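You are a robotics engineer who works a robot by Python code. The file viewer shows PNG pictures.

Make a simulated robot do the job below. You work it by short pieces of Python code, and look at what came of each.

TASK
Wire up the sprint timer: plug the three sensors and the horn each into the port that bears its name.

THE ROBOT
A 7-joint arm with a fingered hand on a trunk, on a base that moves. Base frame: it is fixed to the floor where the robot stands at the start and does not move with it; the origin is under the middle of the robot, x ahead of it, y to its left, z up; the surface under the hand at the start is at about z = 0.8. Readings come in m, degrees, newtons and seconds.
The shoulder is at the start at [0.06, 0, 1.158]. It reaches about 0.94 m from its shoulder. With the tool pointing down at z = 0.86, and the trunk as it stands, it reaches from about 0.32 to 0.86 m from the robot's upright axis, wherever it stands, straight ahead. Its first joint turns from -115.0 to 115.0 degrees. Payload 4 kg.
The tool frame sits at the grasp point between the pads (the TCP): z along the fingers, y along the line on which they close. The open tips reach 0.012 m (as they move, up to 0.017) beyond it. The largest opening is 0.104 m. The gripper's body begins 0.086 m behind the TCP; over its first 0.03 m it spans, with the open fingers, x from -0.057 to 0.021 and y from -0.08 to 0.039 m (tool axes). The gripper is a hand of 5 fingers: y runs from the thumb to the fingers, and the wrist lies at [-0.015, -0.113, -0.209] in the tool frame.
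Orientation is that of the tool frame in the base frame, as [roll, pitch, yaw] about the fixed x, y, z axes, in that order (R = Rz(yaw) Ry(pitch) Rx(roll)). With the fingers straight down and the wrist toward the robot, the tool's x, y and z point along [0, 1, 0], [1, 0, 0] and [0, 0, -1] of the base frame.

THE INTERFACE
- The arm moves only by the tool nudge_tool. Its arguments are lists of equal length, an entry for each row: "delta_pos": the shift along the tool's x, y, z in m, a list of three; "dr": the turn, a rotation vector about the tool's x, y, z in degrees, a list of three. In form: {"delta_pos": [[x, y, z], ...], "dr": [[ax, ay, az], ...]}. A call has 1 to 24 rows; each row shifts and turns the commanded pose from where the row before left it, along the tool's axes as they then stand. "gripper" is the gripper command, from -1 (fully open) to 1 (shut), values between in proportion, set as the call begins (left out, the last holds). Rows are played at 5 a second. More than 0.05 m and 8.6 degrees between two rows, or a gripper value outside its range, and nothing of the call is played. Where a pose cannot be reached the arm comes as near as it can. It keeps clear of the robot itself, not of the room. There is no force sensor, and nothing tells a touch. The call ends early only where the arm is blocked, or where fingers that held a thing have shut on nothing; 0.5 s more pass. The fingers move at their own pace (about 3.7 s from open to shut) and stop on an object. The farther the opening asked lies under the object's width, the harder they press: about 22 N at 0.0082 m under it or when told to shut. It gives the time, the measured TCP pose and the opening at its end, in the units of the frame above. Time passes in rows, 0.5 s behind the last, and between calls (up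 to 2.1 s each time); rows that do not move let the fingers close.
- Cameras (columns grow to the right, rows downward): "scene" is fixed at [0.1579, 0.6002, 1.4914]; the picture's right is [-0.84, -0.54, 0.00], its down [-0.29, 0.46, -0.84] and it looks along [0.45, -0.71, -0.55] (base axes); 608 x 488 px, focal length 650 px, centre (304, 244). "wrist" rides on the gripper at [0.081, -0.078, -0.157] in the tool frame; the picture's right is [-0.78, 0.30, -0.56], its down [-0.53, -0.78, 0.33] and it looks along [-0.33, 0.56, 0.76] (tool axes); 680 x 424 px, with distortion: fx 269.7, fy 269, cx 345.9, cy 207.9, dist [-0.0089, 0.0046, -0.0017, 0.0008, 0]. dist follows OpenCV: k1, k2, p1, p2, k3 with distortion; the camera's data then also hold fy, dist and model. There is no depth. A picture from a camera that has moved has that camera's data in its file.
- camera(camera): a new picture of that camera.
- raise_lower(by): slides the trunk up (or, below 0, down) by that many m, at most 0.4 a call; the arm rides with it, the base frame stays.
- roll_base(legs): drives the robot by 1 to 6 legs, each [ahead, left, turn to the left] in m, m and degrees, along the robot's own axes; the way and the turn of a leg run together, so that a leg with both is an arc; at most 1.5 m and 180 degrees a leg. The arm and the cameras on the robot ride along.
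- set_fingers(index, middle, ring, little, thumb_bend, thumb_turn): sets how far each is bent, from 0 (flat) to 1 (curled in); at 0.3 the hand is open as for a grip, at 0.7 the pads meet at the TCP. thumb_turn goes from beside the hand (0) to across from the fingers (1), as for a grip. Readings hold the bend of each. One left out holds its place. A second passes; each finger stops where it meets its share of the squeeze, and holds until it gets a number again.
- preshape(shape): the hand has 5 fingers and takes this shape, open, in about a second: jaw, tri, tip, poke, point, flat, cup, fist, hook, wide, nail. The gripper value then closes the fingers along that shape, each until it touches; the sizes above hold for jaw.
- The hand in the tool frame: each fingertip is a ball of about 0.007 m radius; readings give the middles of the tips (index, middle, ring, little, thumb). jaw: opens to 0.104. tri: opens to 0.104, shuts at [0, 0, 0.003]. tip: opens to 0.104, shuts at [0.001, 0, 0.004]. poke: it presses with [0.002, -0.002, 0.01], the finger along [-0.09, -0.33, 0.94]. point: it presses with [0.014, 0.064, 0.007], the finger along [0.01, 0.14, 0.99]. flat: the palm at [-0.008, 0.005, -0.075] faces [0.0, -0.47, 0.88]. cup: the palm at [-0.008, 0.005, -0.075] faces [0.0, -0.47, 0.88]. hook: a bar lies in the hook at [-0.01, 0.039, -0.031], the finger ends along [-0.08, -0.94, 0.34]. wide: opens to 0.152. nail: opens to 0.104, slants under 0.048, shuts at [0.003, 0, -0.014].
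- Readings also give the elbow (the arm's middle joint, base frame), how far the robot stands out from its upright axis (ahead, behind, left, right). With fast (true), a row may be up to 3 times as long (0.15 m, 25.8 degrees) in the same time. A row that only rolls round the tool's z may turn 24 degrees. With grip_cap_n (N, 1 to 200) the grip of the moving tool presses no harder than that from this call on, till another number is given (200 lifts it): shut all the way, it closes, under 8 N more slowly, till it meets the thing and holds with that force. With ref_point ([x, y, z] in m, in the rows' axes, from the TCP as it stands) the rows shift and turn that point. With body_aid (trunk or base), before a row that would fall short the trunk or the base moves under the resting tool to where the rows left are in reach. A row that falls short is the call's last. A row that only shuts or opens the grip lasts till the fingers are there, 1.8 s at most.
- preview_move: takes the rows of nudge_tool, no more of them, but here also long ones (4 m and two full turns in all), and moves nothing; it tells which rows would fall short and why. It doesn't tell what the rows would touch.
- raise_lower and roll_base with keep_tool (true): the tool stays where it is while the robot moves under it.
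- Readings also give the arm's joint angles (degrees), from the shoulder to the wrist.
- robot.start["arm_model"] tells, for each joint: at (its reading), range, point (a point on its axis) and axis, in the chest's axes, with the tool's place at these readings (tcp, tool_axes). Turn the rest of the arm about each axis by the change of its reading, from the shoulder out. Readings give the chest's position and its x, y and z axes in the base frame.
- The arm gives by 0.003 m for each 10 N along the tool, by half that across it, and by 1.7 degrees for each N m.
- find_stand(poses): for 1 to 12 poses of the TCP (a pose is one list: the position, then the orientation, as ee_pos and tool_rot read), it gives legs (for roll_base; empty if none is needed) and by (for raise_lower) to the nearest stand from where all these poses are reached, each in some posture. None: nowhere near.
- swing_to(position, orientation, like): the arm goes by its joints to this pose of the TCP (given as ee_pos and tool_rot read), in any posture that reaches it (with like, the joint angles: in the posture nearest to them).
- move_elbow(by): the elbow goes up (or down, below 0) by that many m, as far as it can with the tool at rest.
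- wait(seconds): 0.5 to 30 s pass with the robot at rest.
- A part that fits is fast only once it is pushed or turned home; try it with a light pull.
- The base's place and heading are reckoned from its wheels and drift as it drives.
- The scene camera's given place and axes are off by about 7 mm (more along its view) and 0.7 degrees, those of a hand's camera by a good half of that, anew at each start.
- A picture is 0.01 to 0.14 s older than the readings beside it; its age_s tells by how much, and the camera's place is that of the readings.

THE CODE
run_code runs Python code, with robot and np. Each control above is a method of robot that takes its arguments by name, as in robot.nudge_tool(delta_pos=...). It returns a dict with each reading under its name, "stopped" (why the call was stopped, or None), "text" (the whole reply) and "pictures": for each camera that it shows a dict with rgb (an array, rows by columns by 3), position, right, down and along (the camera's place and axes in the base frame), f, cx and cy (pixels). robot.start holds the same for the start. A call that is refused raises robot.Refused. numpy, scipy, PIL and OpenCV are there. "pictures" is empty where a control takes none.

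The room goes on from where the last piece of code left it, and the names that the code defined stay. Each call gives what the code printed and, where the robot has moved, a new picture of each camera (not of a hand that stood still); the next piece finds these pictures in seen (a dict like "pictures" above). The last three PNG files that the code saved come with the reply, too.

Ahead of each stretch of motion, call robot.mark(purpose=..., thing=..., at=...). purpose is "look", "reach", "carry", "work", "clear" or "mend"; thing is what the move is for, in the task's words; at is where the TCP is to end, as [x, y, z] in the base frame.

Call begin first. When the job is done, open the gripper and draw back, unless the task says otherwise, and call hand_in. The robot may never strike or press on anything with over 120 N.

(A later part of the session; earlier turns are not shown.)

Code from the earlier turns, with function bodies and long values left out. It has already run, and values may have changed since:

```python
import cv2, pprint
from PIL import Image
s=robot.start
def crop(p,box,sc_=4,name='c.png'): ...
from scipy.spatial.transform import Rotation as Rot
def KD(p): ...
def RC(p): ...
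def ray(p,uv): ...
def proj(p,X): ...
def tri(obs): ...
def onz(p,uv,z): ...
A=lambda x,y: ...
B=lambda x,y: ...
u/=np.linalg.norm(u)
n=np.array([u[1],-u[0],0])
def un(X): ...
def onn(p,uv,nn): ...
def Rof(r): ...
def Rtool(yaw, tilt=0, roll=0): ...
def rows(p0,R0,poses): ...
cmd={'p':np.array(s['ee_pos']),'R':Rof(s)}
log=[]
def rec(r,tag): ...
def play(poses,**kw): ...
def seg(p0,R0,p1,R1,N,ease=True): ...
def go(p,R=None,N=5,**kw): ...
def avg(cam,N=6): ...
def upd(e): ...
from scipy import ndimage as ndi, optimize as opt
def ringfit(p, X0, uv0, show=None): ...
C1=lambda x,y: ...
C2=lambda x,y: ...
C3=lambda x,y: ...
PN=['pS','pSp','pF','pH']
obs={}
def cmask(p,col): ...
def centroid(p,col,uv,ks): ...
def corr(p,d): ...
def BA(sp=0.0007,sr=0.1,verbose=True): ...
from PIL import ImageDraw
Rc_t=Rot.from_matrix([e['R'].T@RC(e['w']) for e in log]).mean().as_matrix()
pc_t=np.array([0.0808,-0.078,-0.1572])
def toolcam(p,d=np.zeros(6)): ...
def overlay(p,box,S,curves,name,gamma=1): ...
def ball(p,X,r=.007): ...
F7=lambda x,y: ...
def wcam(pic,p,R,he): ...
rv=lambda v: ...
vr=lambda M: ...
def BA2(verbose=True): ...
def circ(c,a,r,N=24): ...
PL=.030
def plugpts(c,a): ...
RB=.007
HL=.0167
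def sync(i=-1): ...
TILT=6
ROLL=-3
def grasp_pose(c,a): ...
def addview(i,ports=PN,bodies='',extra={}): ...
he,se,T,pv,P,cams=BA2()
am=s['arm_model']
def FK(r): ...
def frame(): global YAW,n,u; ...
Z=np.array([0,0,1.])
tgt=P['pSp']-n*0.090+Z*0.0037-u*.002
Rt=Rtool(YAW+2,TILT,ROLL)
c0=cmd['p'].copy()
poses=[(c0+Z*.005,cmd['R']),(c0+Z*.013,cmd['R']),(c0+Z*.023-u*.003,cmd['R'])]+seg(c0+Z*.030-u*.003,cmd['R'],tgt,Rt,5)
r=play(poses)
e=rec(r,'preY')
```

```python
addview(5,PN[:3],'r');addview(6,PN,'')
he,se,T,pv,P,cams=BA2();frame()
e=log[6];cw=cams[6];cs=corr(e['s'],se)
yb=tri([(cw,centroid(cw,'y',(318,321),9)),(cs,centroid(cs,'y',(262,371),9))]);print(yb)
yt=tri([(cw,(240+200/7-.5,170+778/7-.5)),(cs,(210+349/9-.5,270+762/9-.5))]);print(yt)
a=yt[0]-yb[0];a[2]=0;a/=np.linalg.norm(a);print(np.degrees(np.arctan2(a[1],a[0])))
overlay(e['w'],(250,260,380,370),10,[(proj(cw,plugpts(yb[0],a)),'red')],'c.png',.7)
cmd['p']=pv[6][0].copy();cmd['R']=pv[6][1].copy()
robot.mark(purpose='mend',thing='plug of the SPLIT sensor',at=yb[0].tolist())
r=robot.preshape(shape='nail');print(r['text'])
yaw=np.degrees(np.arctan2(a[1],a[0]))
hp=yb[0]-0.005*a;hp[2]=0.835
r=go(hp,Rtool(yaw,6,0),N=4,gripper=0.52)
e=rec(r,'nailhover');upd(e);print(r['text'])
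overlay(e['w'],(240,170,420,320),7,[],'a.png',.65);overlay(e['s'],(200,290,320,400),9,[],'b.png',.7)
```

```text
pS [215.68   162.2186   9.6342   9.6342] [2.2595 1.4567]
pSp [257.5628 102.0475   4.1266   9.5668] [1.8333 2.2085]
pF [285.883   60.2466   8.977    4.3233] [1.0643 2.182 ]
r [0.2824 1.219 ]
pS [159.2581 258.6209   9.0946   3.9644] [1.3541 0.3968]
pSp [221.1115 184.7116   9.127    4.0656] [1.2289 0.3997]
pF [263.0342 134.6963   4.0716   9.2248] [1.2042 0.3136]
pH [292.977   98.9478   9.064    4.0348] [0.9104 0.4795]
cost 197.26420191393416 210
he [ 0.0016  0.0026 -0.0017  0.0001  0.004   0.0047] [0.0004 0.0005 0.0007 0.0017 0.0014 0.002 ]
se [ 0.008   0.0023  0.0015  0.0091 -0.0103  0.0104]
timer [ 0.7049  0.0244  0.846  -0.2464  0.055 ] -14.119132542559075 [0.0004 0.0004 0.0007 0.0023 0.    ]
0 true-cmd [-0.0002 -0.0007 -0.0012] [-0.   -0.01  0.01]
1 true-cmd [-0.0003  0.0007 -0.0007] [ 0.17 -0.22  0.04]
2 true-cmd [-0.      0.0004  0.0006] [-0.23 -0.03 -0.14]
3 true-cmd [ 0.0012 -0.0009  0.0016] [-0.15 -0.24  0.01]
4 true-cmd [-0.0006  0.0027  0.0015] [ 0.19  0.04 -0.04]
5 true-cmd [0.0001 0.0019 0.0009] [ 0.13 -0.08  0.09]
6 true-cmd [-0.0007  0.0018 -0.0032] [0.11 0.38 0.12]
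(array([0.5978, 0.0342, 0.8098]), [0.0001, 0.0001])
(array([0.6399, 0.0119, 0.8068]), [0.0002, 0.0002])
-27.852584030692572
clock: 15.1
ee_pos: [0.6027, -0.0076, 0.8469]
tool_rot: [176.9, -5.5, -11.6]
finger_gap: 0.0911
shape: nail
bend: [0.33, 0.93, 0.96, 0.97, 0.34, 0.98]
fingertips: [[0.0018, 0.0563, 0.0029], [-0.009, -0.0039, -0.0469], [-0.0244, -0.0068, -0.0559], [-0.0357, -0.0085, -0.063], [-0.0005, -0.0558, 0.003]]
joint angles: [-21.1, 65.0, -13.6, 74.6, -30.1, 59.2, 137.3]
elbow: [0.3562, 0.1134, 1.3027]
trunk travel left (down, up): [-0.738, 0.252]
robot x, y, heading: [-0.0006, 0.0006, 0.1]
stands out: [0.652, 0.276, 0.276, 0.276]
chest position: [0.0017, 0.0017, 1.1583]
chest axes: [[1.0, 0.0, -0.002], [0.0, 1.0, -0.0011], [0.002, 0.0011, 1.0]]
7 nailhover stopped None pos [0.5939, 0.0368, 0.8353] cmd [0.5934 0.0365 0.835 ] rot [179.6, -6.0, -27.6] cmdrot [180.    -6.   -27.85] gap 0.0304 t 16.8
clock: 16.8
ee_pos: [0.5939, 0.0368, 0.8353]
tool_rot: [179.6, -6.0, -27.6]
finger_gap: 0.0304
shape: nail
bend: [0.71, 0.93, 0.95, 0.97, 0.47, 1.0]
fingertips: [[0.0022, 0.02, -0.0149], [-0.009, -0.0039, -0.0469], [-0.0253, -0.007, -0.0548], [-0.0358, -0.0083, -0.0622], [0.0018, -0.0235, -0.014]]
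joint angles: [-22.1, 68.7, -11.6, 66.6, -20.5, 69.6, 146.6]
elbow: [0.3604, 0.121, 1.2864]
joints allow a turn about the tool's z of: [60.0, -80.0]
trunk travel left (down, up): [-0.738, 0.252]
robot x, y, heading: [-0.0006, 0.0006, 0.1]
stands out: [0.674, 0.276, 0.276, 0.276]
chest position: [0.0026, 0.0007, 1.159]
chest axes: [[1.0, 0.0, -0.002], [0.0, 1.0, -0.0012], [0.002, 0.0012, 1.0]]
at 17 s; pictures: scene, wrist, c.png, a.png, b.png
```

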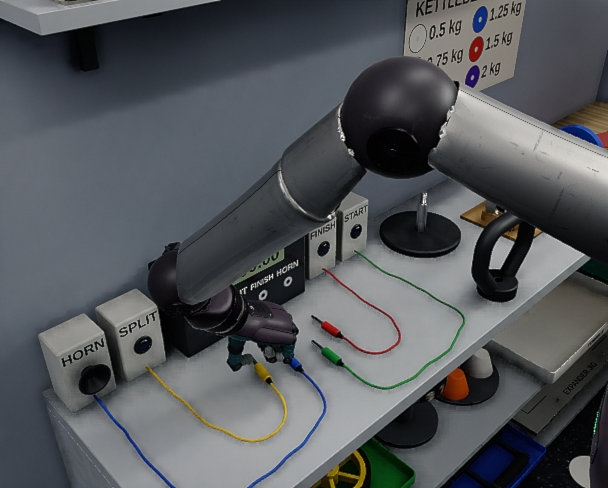

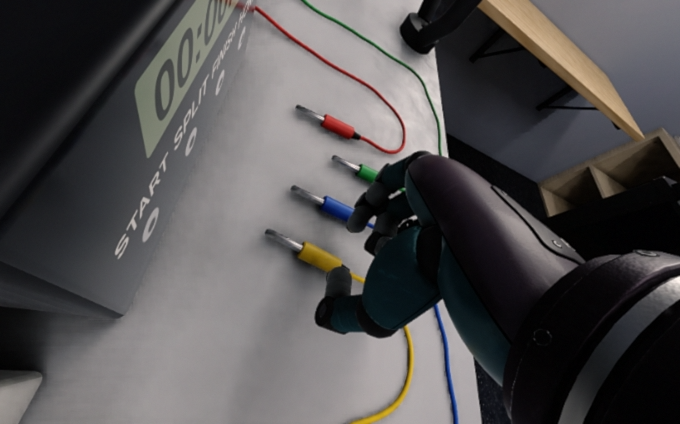

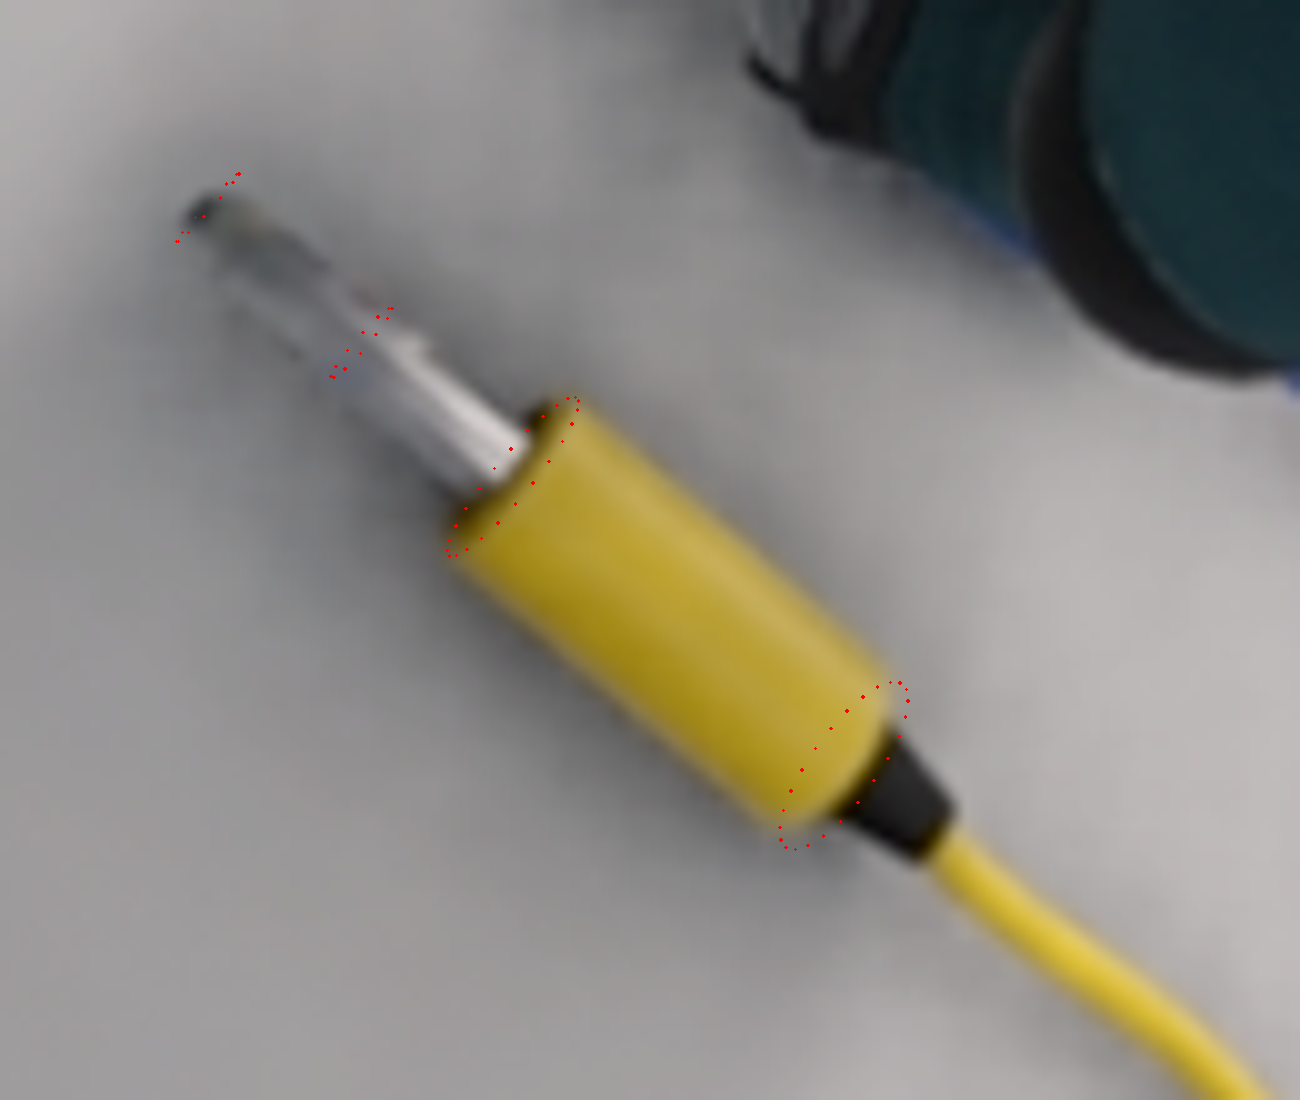

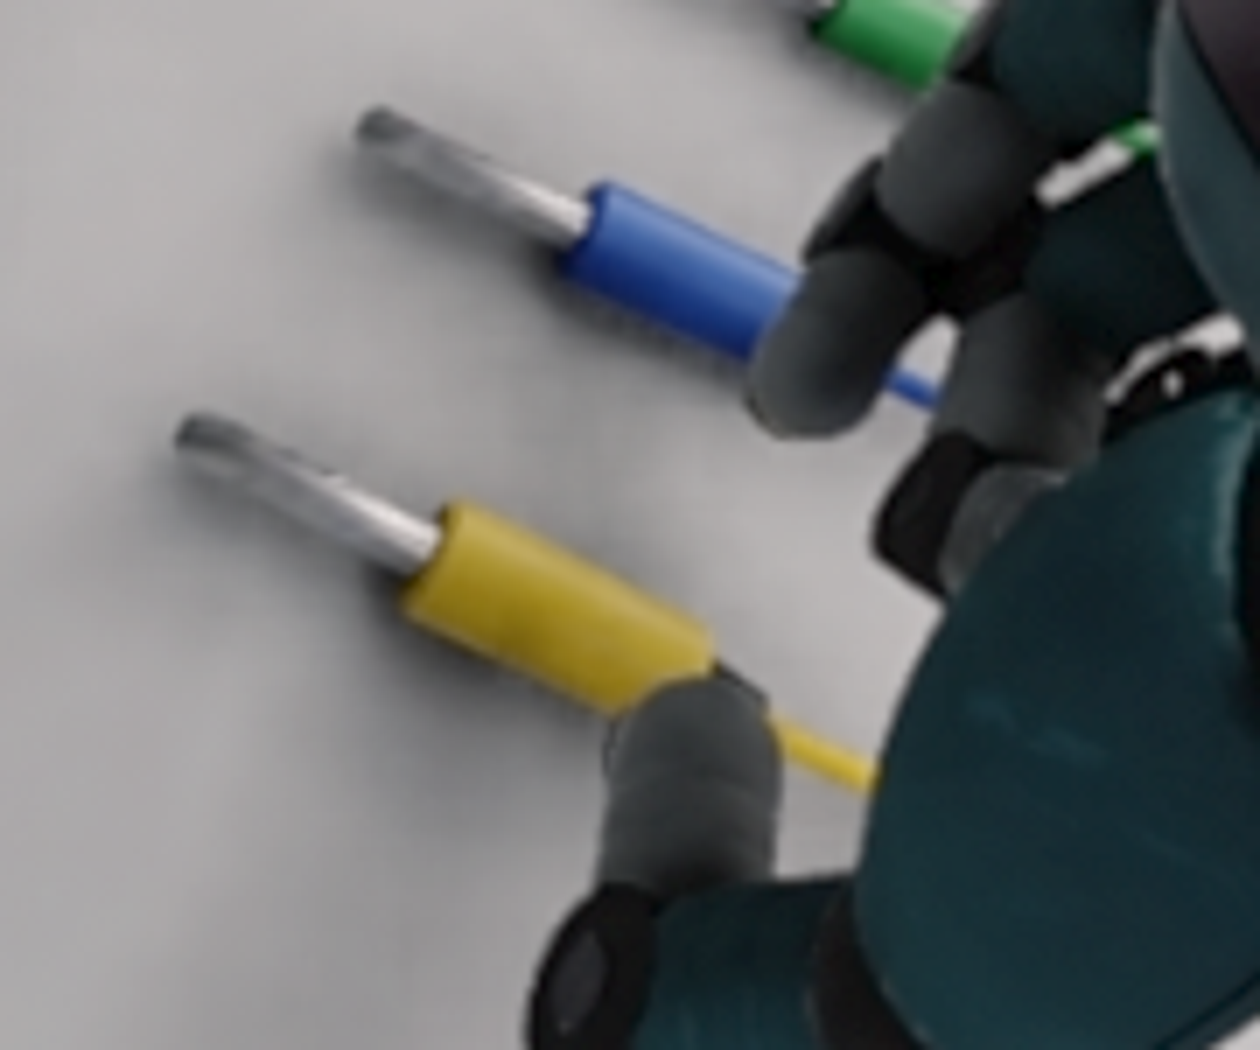

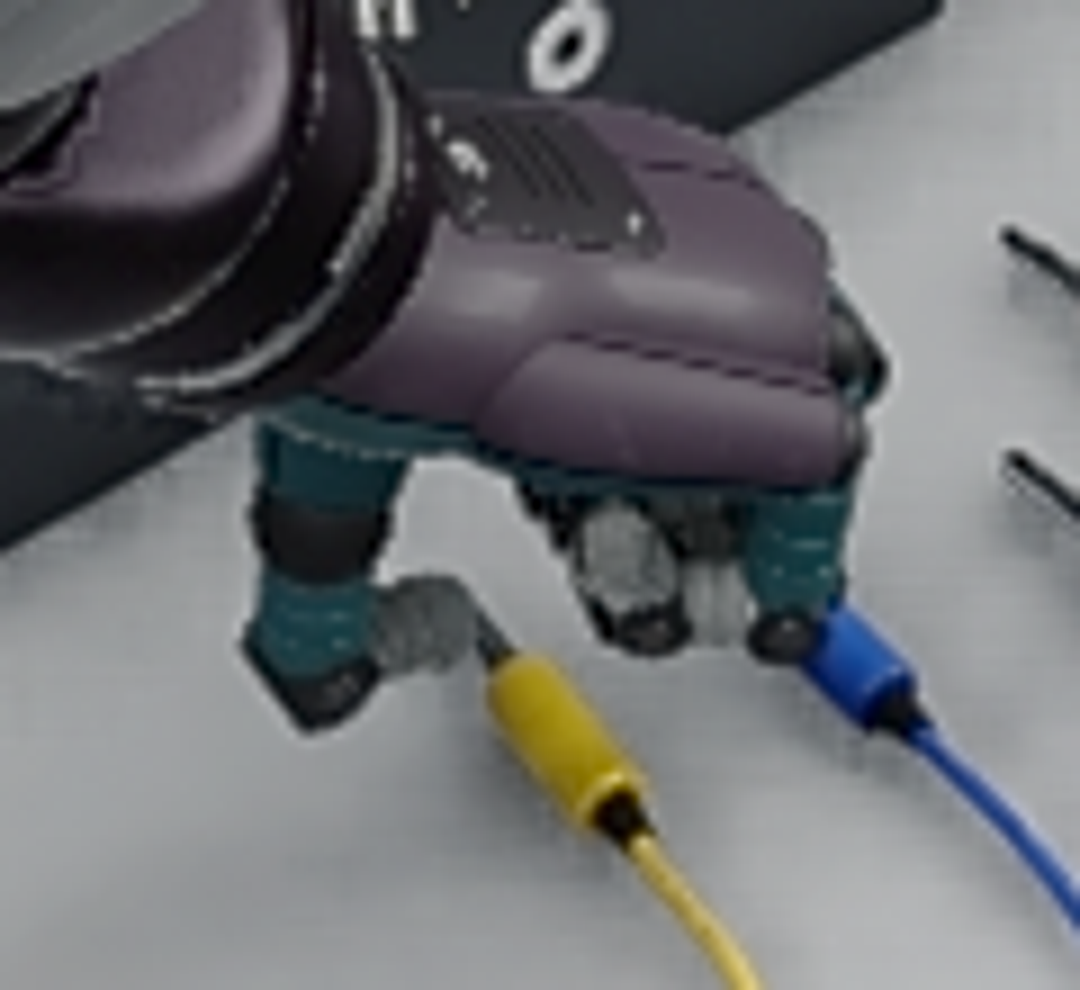

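```python
for k in [(5,'pS')]: obs.pop(k,None)
def addview(i,ports=PN,bodies='',extra={}):
    e=log[i];c=wcam(e['w'],(e['p']+e['w']['position']-e['R']@pc_t)/2,e['R'],he)
    for k in ports:
        uv=proj(c,P[k])[0];q=ringfit(c,P[k],uv);q=ringfit(c,P[k],q[:2]);obs[i,k]=q[:2];print(k,q,q[:2]-uv)
    for b in bodies:
        uv=proj(c,P[b+'body'])[0];q=centroid(c,b,uv,9);obs[i,b+'body']=q;print(b,q-uv)
    for k,uv in extra.items():obs[i,k]=np.array(uv)
addview(7,PN,'r');he,se,T,pv,P,cams=BA2();frame()
def axis(yaw,pit): 
    y,p=np.radians([yaw,pit]);return np.array([np.cos(y)*np.cos(p),np.sin(y)*np.cos(p),np.sin(p)])
def sidepts(cam,c,a,ss,r,side):
    X=c+np.outer(ss,a);d=X-cam['position'];w=np.cross(d,a);w/=np.linalg.norm(w,axis=1)[:,None]
    return X+side*r*w,w*side
def strip(cam,c,a,name,s0=-.035,s1=.055,hw=.014,res=14000,gamma=.65,ret=False):
    d=c-cam['position'];w=np.cross(d,a);w/=np.linalg.norm(w)
    ss=np.arange(s0,s1,1/res);ww=np.arange(-hw,hw,1/res)
    sg=np.linspace(s0,ss[-1],40);wg=np.linspace(-hw,ww[-1],14)
    uv=proj(cam,(c+sg[None,:,None]*a+wg[:,None,None]*w).reshape(-1,3)).reshape(14,40,2)
    mp=[ndi.zoom(uv[...,k],(len(ww)/14,len(ss)/40),order=1).astype(np.float32) for k in (0,1)]
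    img=cv2.remap(cam['rgb'].astype(np.float32),mp[0],mp[1],cv2.INTER_CUBIC)
    im=Image.fromarray((255*np.clip(img/255,0,1)**gamma).astype(np.uint8));dr=ImageDraw.Draw(im)
    nn=np.cross(a,w);o=cam['position']
    pts=[circ(c+a*HL,a,RB,36),circ(c-a*HL,a,RB,36),circ(c+a*(HL+PL),a,.0032,12),circ(c-a*.0267,a,.0028,12)]
    for sd in (1,-1): pts+=[sidepts(cam,c,a,np.linspace(HL,HL+PL,12),.0032,sd)[0],sidepts(cam,c,a,np.linspace(-HL,HL,12),RB,sd)[0]]
    for X in np.vstack(pts):
        Y=o+(X-o)*((c-o)@nn)/((X-o)@nn)-c;x=(Y@a-s0)*res;y=(Y@w+hw)*res;dr.ellipse([x-1.3,y-1.3,x+1.3,y+1.3],fill='magenta')
    if ret:return im
    im.save(name)
def strips(cl,c,a,name,**kw):
    ims=[strip(cam,c,a,None,ret=True,**kw) for cam in cl];W=ims[0].width;H=ims[0].height
    o=Image.new('RGB',(W,H*len(ims)))
    for i,m in enumerate(ims):o.paste(m,(0,i*H))
    o.save(name)
def edges(cam,col,c,a,ss,side,span=2.5):
    a_=cam['rgb'].astype(float);R,G,Bl=a_[...,0],a_[...,1],a_[...,2]
    m={'y':(R+G)/2-Bl,'b':Bl-R,'g':G-R,'r':R-G}[col]
    X,w=sidepts(cam,c,a,ss,RB,side);uv=proj(cam,X);t=proj(cam,X+a*1e-3)-uv;t/=np.linalg.norm(t,axis=1)[:,None]
    nr=np.c_[-t[:,1],t[:,0]];nr*=np.sign(((proj(cam,X+w*1e-3)-uv)*nr).sum(1))[:,None]
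    ks=np.arange(-span,span,.05);out=[]
    for p_,n_,s_ in zip(uv,nr,ss):
        q=p_+ks[:,None]*n_;x0,y0=int(p_[0])-8,int(p_[1])-8
        v=ndi.map_coordinates(m[y0:y0+17,x0:x0+17],[q[:,1]-y0,q[:,0]-x0],order=3)
        g=-ndi.gaussian_filter1d(v,8,order=1,mode='nearest');j=g.argmax()
        if 3<j<len(ks)-4: out.append((cam,s_,side,q[j],n_))
    return out
def fitplug(spec,col,x0,ptobs=[],prior=None,it=3):
    x=np.array(x0,float)
    for _ in range(it):
        E=[]
        for cam,side,s0,s1 in spec: E+=edges(cam,col,x[:3],axis(*x[3:5]),np.arange(s0,s1+1e-6,.002),side)
        def f(x):
            c=x[:3];a=axis(*x[3:5])
            res=[(proj(cam,sidepts(cam,c,a,[s_],RB,sd)[0])[0]-q)@n_/.25 for cam,s_,sd,q,n_ in E]
            for cam,s_,uv,sg in ptobs: res+=list((proj(cam,c+a*s_)[0]-uv)/sg)
            res+=list((x-x0)/np.array(prior if prior is not None else [.01,.01,.01,20,20]))
            return np.array(res)
        o=opt.least_squares(f,x,x_scale=[1e-3]*3+[1,1],loss='soft_l1');x=o.x
    print('fit',x,'sd',np.sqrt(np.diag(np.linalg.inv(o.jac.T@o.jac))),'rms',np.sqrt(np.mean(o.fun**2)),len(E))
    return x
cs6=corr(log[6]['s'],se)
spec=[(cams[6],1,-.013,.013),(cams[6],-1,-.013,.013),(cams[7],1,-.007,.013),(cams[7],-1,-.007,.013),(cs6,1,-.012,.012),(cs6,-1,-.012,.012)]
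xy=fitplug(spec,'y',[*yb[0],-28,0],[(cams[6],0,centroid(cams[6],'y',(318,321),9),.6),(cs6,0,centroid(cs6,'y',(262,371),9),.4)])
strips([cams[6],cams[7],cs6],xy[:3],axis(*xy[3:]),'a.png')
tc=toolcam(log[7]['w'],he)
def onx(uv,x):
    o,d=ray(tc,uv);return o+d*(x-o[0])/d[0]
W7=lambda x,y:(240+x/7-.5,170+y/7-.5)
print('thumb IP',onx(W7(582,978),.011),'index DIP',onx(W7(845,205),.010),'mid DIP',onx(W7(905,510),-.001))
overlay(log[7]['w'],(290,130,460,350),6,[],'b.png',.5)
```

```text
pS [150.7688 224.1355   9.0871   3.9887] [ 0.3416 -0.607 ]
pSp [190.8645 141.4036   9.1478   3.9905] [ 0.2965 -0.5021]
pF [219.6288  82.1942   9.0799   4.0336] [ 0.2134 -0.4468]
pH [241.1623  37.8654   9.0204   4.1751] [ 0.0559 -0.3359]
r [-0.0211 -0.2636]
cost 194.00460662103035 224
he [ 0.0015  0.0027 -0.0016  0.0006  0.0042  0.0044] [0.0004 0.0004 0.0007 0.0016 0.0014 0.0019]
se [ 0.0083  0.0023  0.0016  0.0092 -0.0106  0.0098]
timer [ 0.7048  0.0245  0.846  -0.2454  0.055 ] -14.061601514214905 [0.0004 0.0004 0.0006 0.0023 0.    ]
0 true-cmd [-0.0002 -0.0007 -0.0012] [-0.   -0.01  0.02]
1 true-cmd [-0.0003  0.0007 -0.0006] [ 0.17 -0.22  0.05]
2 true-cmd [-0.      0.0004  0.0006] [-0.23 -0.03 -0.12]
3 true-cmd [ 0.0011 -0.0009  0.0016] [-0.15 -0.24  0.03]
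4 true-cmd [-0.0007  0.0026  0.0015] [ 0.19  0.04 -0.02]
5 true-cmd [0.0002 0.0017 0.0007] [ 0.15 -0.09  0.02]
6 true-cmd [-0.0008  0.0018 -0.0032] [0.11 0.38 0.14]
7 true-cmd [0.0003 0.0002 0.0001] [-0.32  0.19  0.22]
fit [  0.5969   0.0332   0.807  -26.9111   0.3379] sd [0.0006 0.0003 0.0005 1.476  3.9828] rms 1.1113970524769874 76
thumb IP [ 0.011  -0.0462 -0.0242] index DIP [ 0.01    0.0337 -0.0218] mid DIP [-0.001  0.001 -0.031]
at 17 s; pictures: a.png, b.png
```

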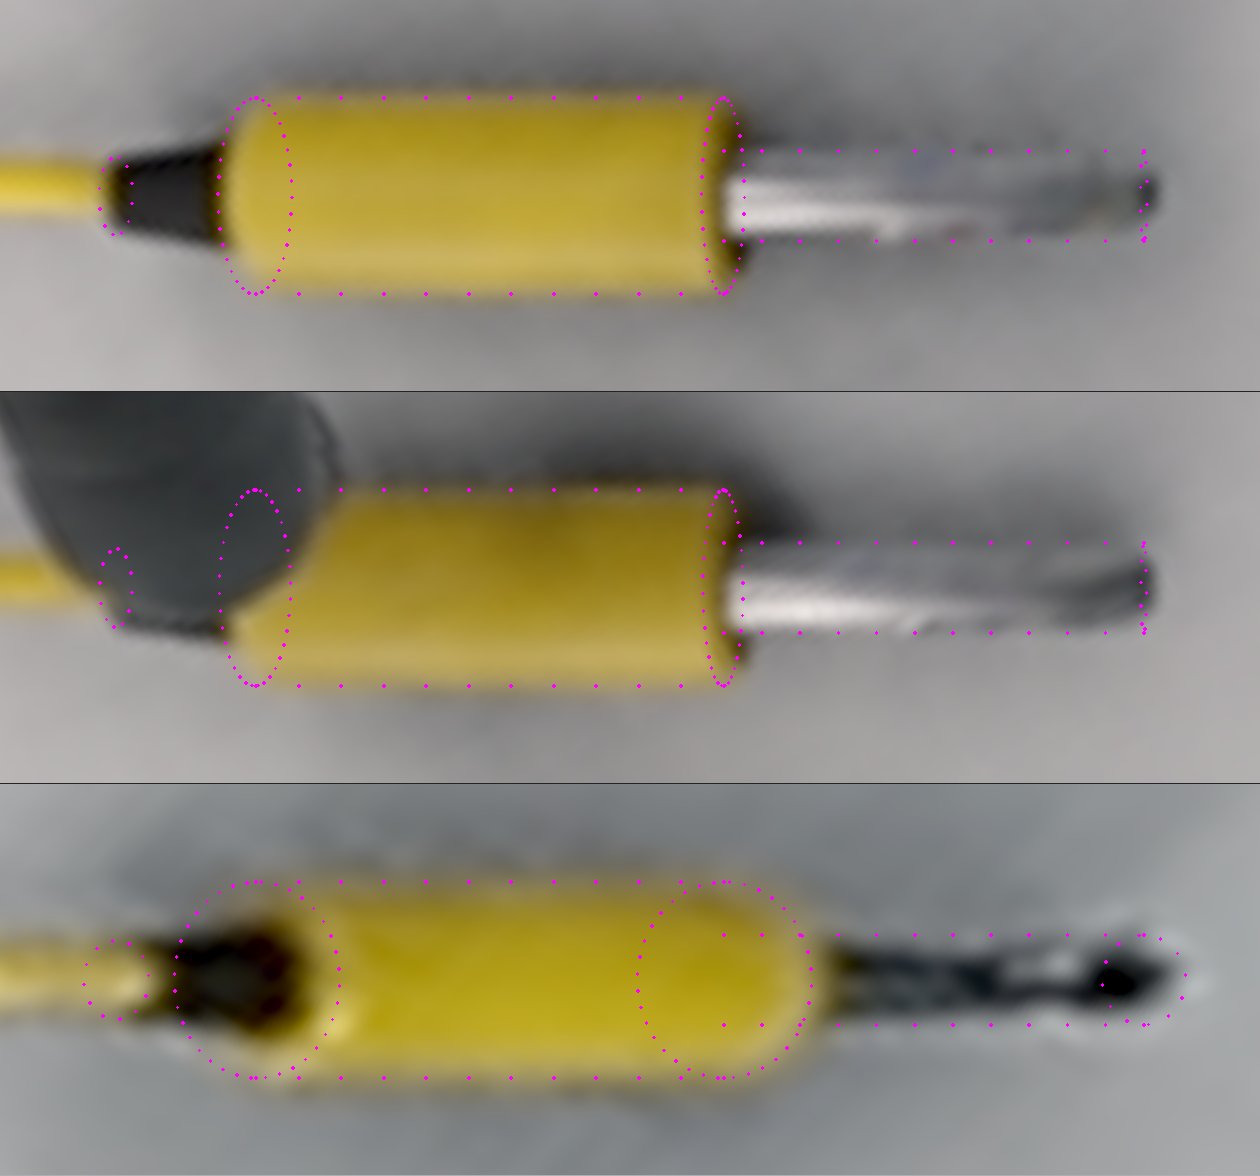

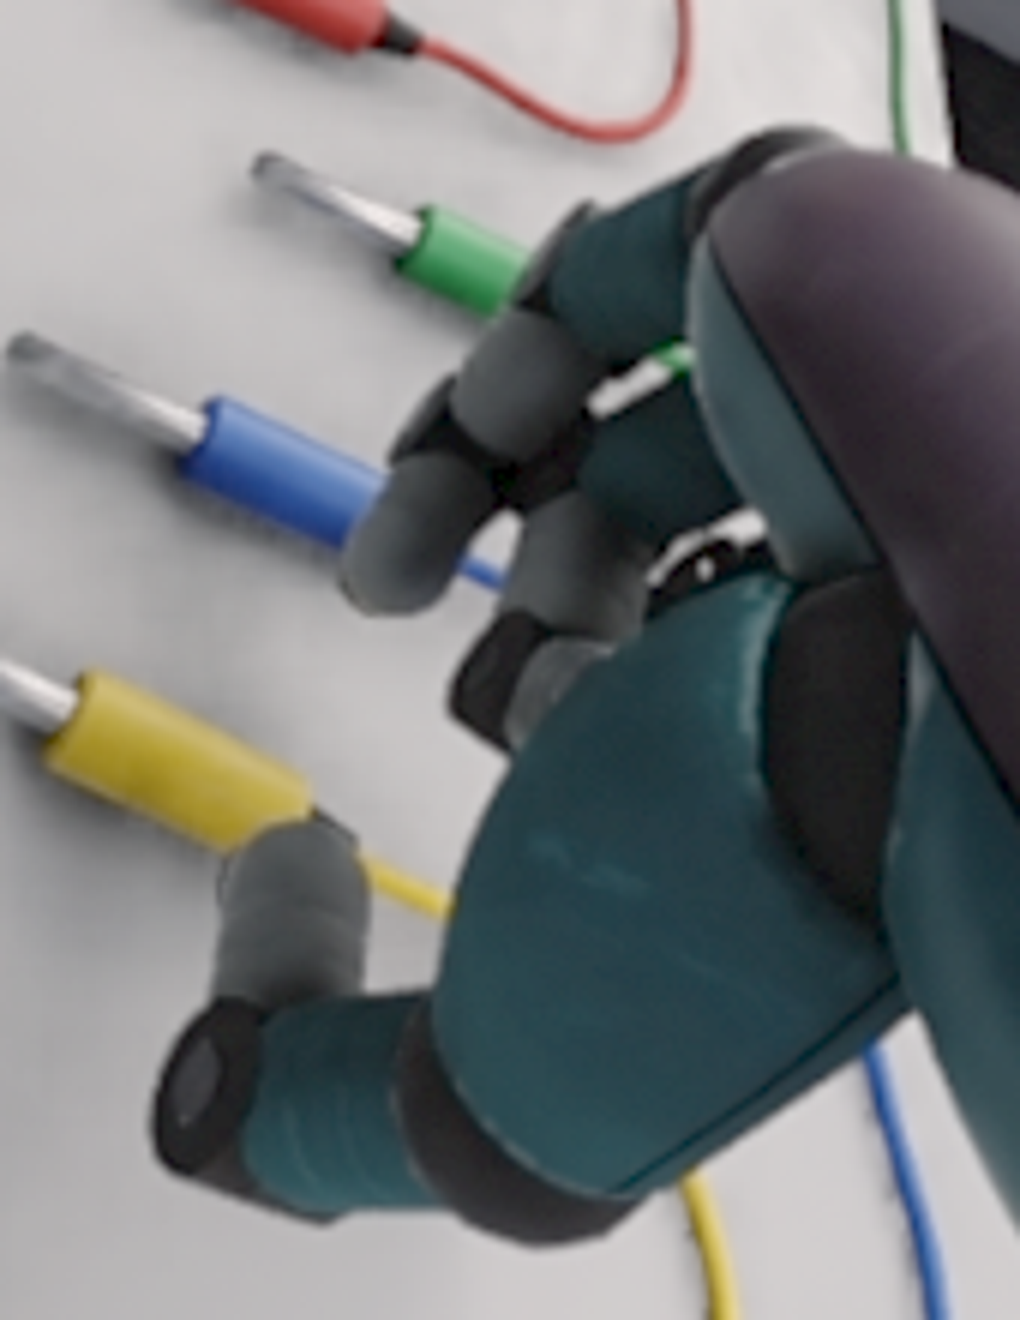

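```python
def est(e):
    R=Rot.from_matrix([e['R'],RC(e['w'])@Rc_t.T]).mean().as_matrix()
    return (e['p']+e['w']['position']-R@pc_t)/2,R
def info(e):
    r=e['r'];p,R=est(e);print(' tips',r['fingertips'][0],r['fingertips'][4],'est',p,'est-cmd',p-cmd['p'],'chest',r['chest position'],r['chest axes'][2],r['bend'])
def look(e):
    overlay(e['w'],(250,170,430,340),6,[],'a.png',.6)
    x,y=proj(cams['sc'],e['p']+Z*.015)[0].astype(int);overlay(e['s'],(x-60,y-55,x+60,y+55),9,[],'b.png',.65)
sync(7)
PIN=np.array([0.0025,-0.0015,-0.0145])
def nail_pose(c,yaw,zb=0.8092):
    R=Rtool(yaw,6,0);q=np.array(c)-0.002*axis(yaw,0);q[2]=zb;return q-R@PIN,R
gp,gR=nail_pose(xy[:3],-27.0);print(gp)
robot.mark(purpose='mend',thing='plug of the SPLIT sensor',at=gp.tolist())
r=play([(gp+Z*h,gR) for h in (.028,.016,.008,.003,0)],gripper=0.58);e=rec(r,'atY2');upd(e);info(e);look(e)
```

```text
[0.5935 0.0332 0.7945]
8 atY2 stopped None pos [0.5951, 0.0328, 0.7933] cmd [0.5935 0.0332 0.7945] rot [-179.7, -5.8, -27.2] cmdrot [180.  -6. -27.] gap 0.021 t 18.4
 tips [0.003, 0.0185, -0.0129] [0.0034, -0.0192, -0.0154] est [0.5952 0.033  0.7928] est-cmd [ 0.0017 -0.0002 -0.0017] chest [0.0026, 0.0007, 1.159] [0.0021, 0.0012, 1.0] [0.72, 0.93, 0.95, 0.96, 0.5, 1.0]
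at 18 s; pictures: scene, wrist, a.png, b.png
```

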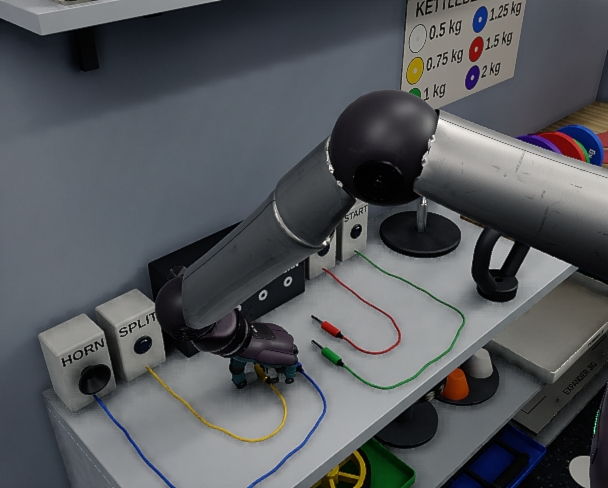

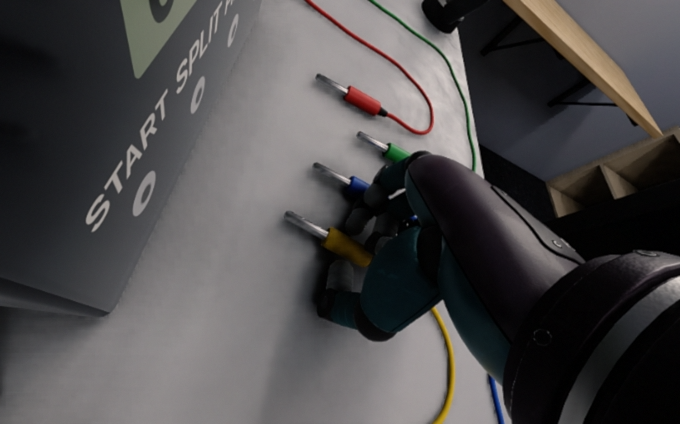

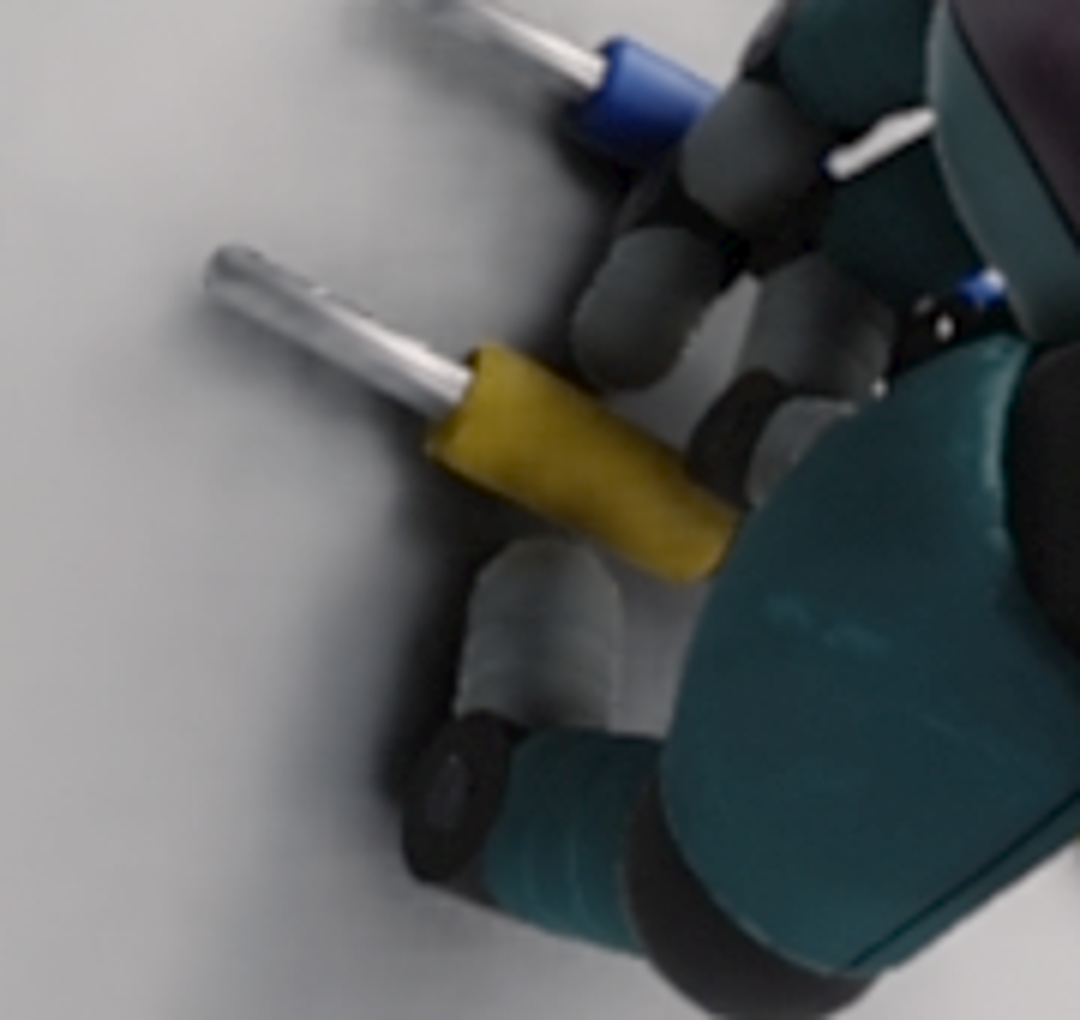

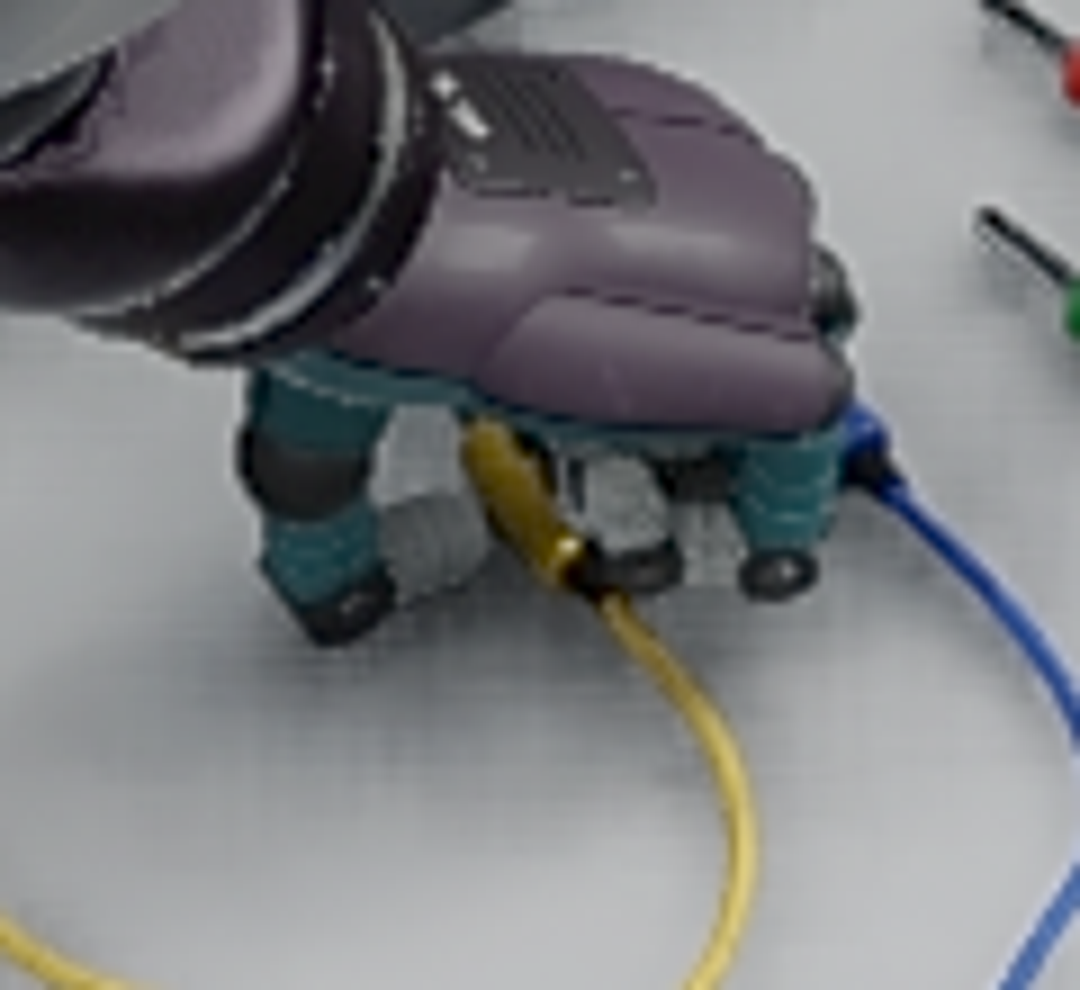

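```python
def locate(i,ports=PN,bodies='',quiet=False):
    # pose of one view from the known ports and the two readings
    i=i%len(log);e=log[i];p0,R0=est(e);c=wcam(e['w'],p0,R0,he);ob=[]
    for k in ports:
        uv=proj(c,P[k])[0]
        if not(15<uv[0]<660 and 15<uv[1]<400):continue
        q=ringfit(c,P[k],uv);q=ringfit(c,P[k],q[:2])
        if abs(max(q[2:])-9.2)<.5 and abs(min(q[2:])-4.2)<.9: ob.append((k,q[:2],.15));obs[i,k]=q[:2]
    for b in bodies:
        uv=proj(c,P[b+'body'])[0];ob.append((b+'body',centroid(c,b,uv,9),.4))
    def f(x):
        p=p0+x[:3];R=rv(x[3:])@R0;c=wcam(e['w'],p,R,he)
        return np.concatenate([x[:3]/.00045,x[3:]/np.radians(.075)]+[(proj(c,P[k])[0]-uv)/sg for k,uv,sg in ob])
    o=opt.least_squares(f,np.zeros(6),x_scale=1e-3);pv[i]=(p0+o.x[:3],rv(o.x[3:])@R0);cams[i]=wcam(e['w'],*pv[i],he)
    if not quiet:print(' located',pv[i][0],[k for k,_,_ in ob],'chi2',round(2*o.cost,1),'true-cmd',pv[i][0]-e['cp'])
    return pv[i]
p,R=locate(8,PN,'r');print([p+R@np.array(log[8]['r']['fingertips'][k]) for k in (0,4)])
q=cmd['p']+[-0.0008,0.0003,-0.002]
r=play([(q,cmd['R'])]*5,gripper=1,grip_cap_n=5);e=rec(r,'closedY2');upd(e);info(e);look(e);p,R=locate(-1,PN,'r')
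```

```text
located [0.5954 0.0334 0.7934] ['pS', 'pSp', 'pF', 'rbody'] chi2 4.1 true-cmd [ 0.0019  0.0002 -0.0011]
[array([0.5885, 0.0161, 0.8064]), array([0.6058, 0.0496, 0.8091])]
9 closedY2 stopped None pos [0.5946, 0.034, 0.7921] cmd [0.5927 0.0335 0.7925] rot [-179.8, -5.8, -27.2] cmdrot [180.  -6. -27.] gap 0.0099 t 19.9
 tips [0.0037, 0.0109, -0.014] [0.0026, -0.0137, -0.015] est [0.594  0.0342 0.7927] est-cmd [0.0013 0.0007 0.0001] chest [0.0023, 0.0007, 1.1591] [0.0018, 0.0012, 1.0] [0.74, 0.97, 0.99, 1.0, 0.5, 1.0]
 located [0.5942 0.0342 0.7925] ['pS', 'pSp', 'pF', 'rbody'] chi2 2.1 true-cmd [0.0015 0.0007 0.    ]
at 20 s; pictures: scene, wrist, a.png, b.png
```

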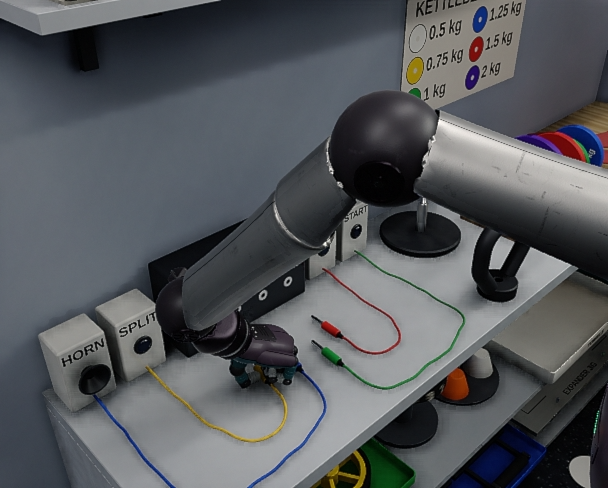

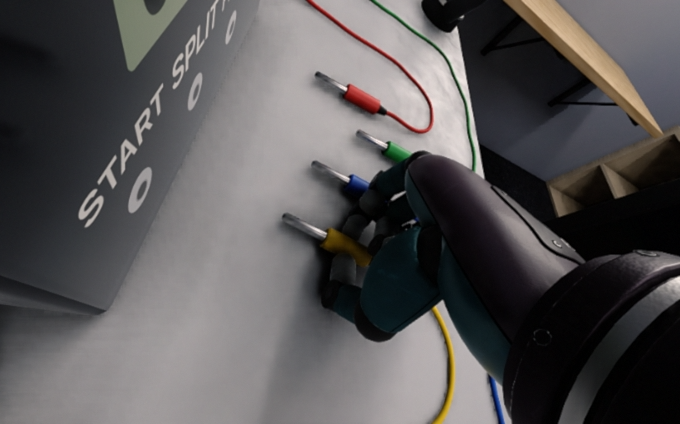

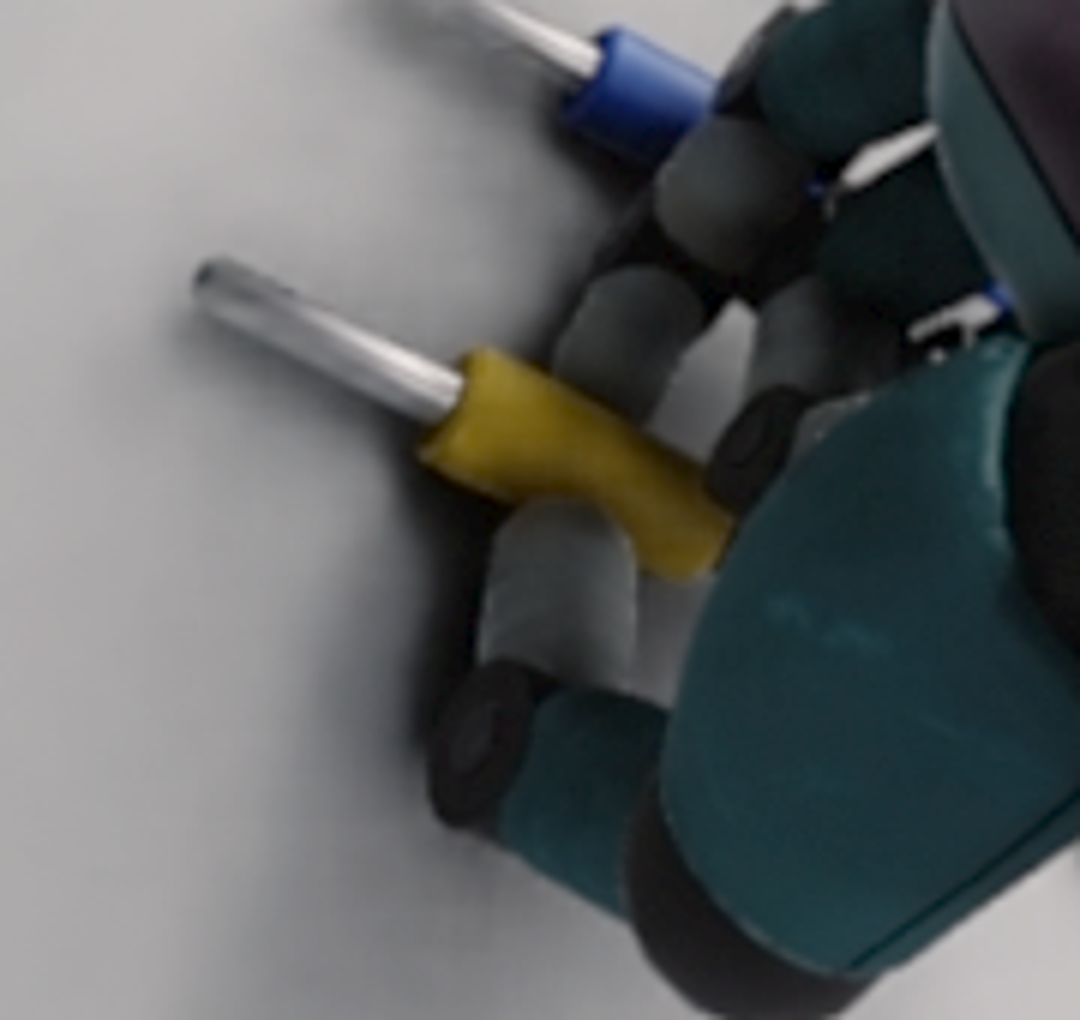

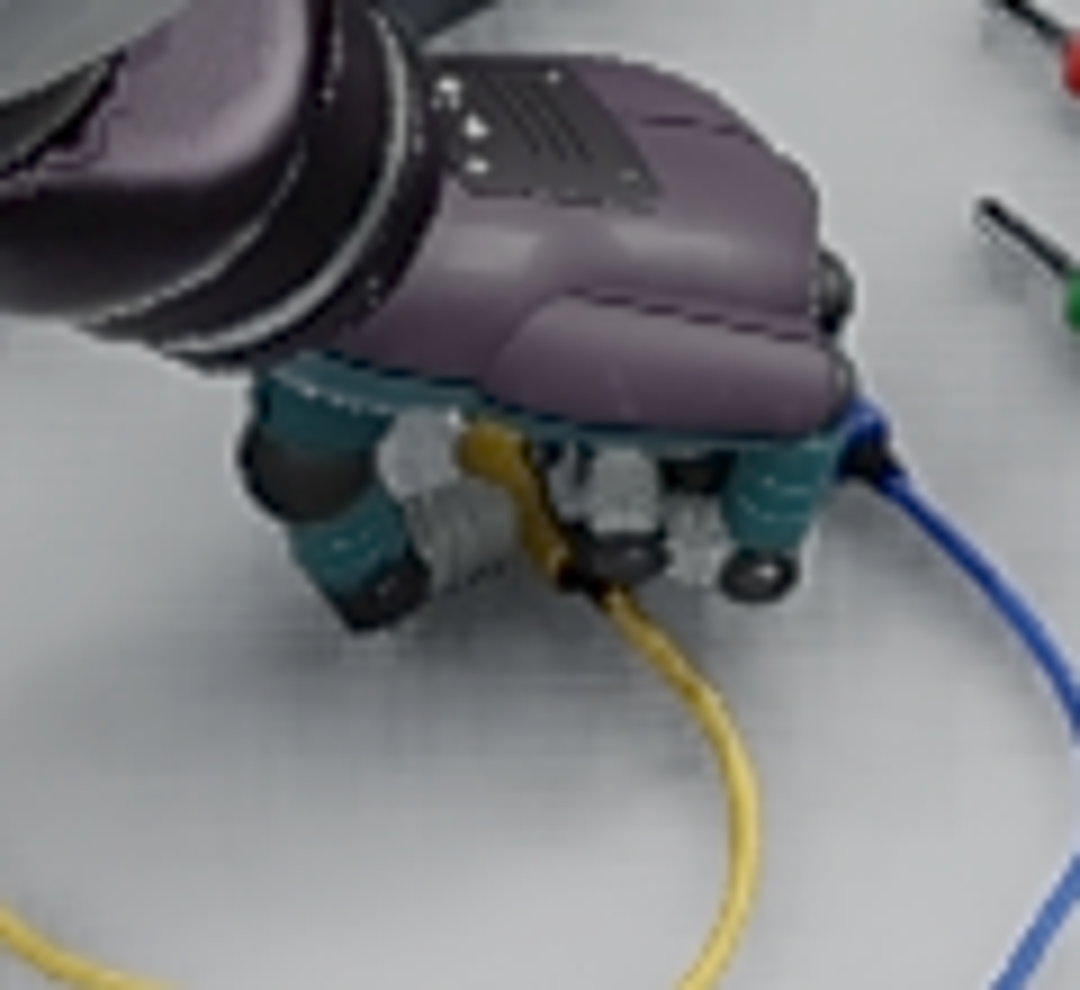

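```python
sync(9)
robot.mark(purpose='carry',thing='plug of the SPLIT sensor',at=(P['pSp']-n*0.055-Z*.0145).tolist())
c0=cmd['p'].copy()
r=play([(c0+Z*h,cmd['R']) for h in (.005,.013,.021)]);e=rec(r,'liftY');upd(e);info(e);look(e);p,R=locate(-1,PN,'r')
```

```text
10 liftY stopped None pos [0.592, 0.0338, 0.8128] cmd [0.5942 0.0342 0.8135] rot [-179.7, -5.8, -27.2] cmdrot [-179.79   -5.8   -27.11] gap 0.0092 t 21.1
 tips [0.0037, 0.0109, -0.014] [0.0014, -0.0143, -0.0146] est [0.5918 0.0338 0.8128] est-cmd [-0.0023 -0.0004 -0.0007] chest [0.0026, 0.0007, 1.159] [0.0021, 0.0012, 1.0] [0.74, 1.0, 1.0, 1.0, 0.5, 1.0]
 located [0.5922 0.0337 0.8126] ['pS', 'pSp', 'pF', 'rbody'] chi2 2.1 true-cmd [-0.002  -0.0005 -0.001 ]
at 21 s; pictures: scene, wrist, a.png, b.png
```

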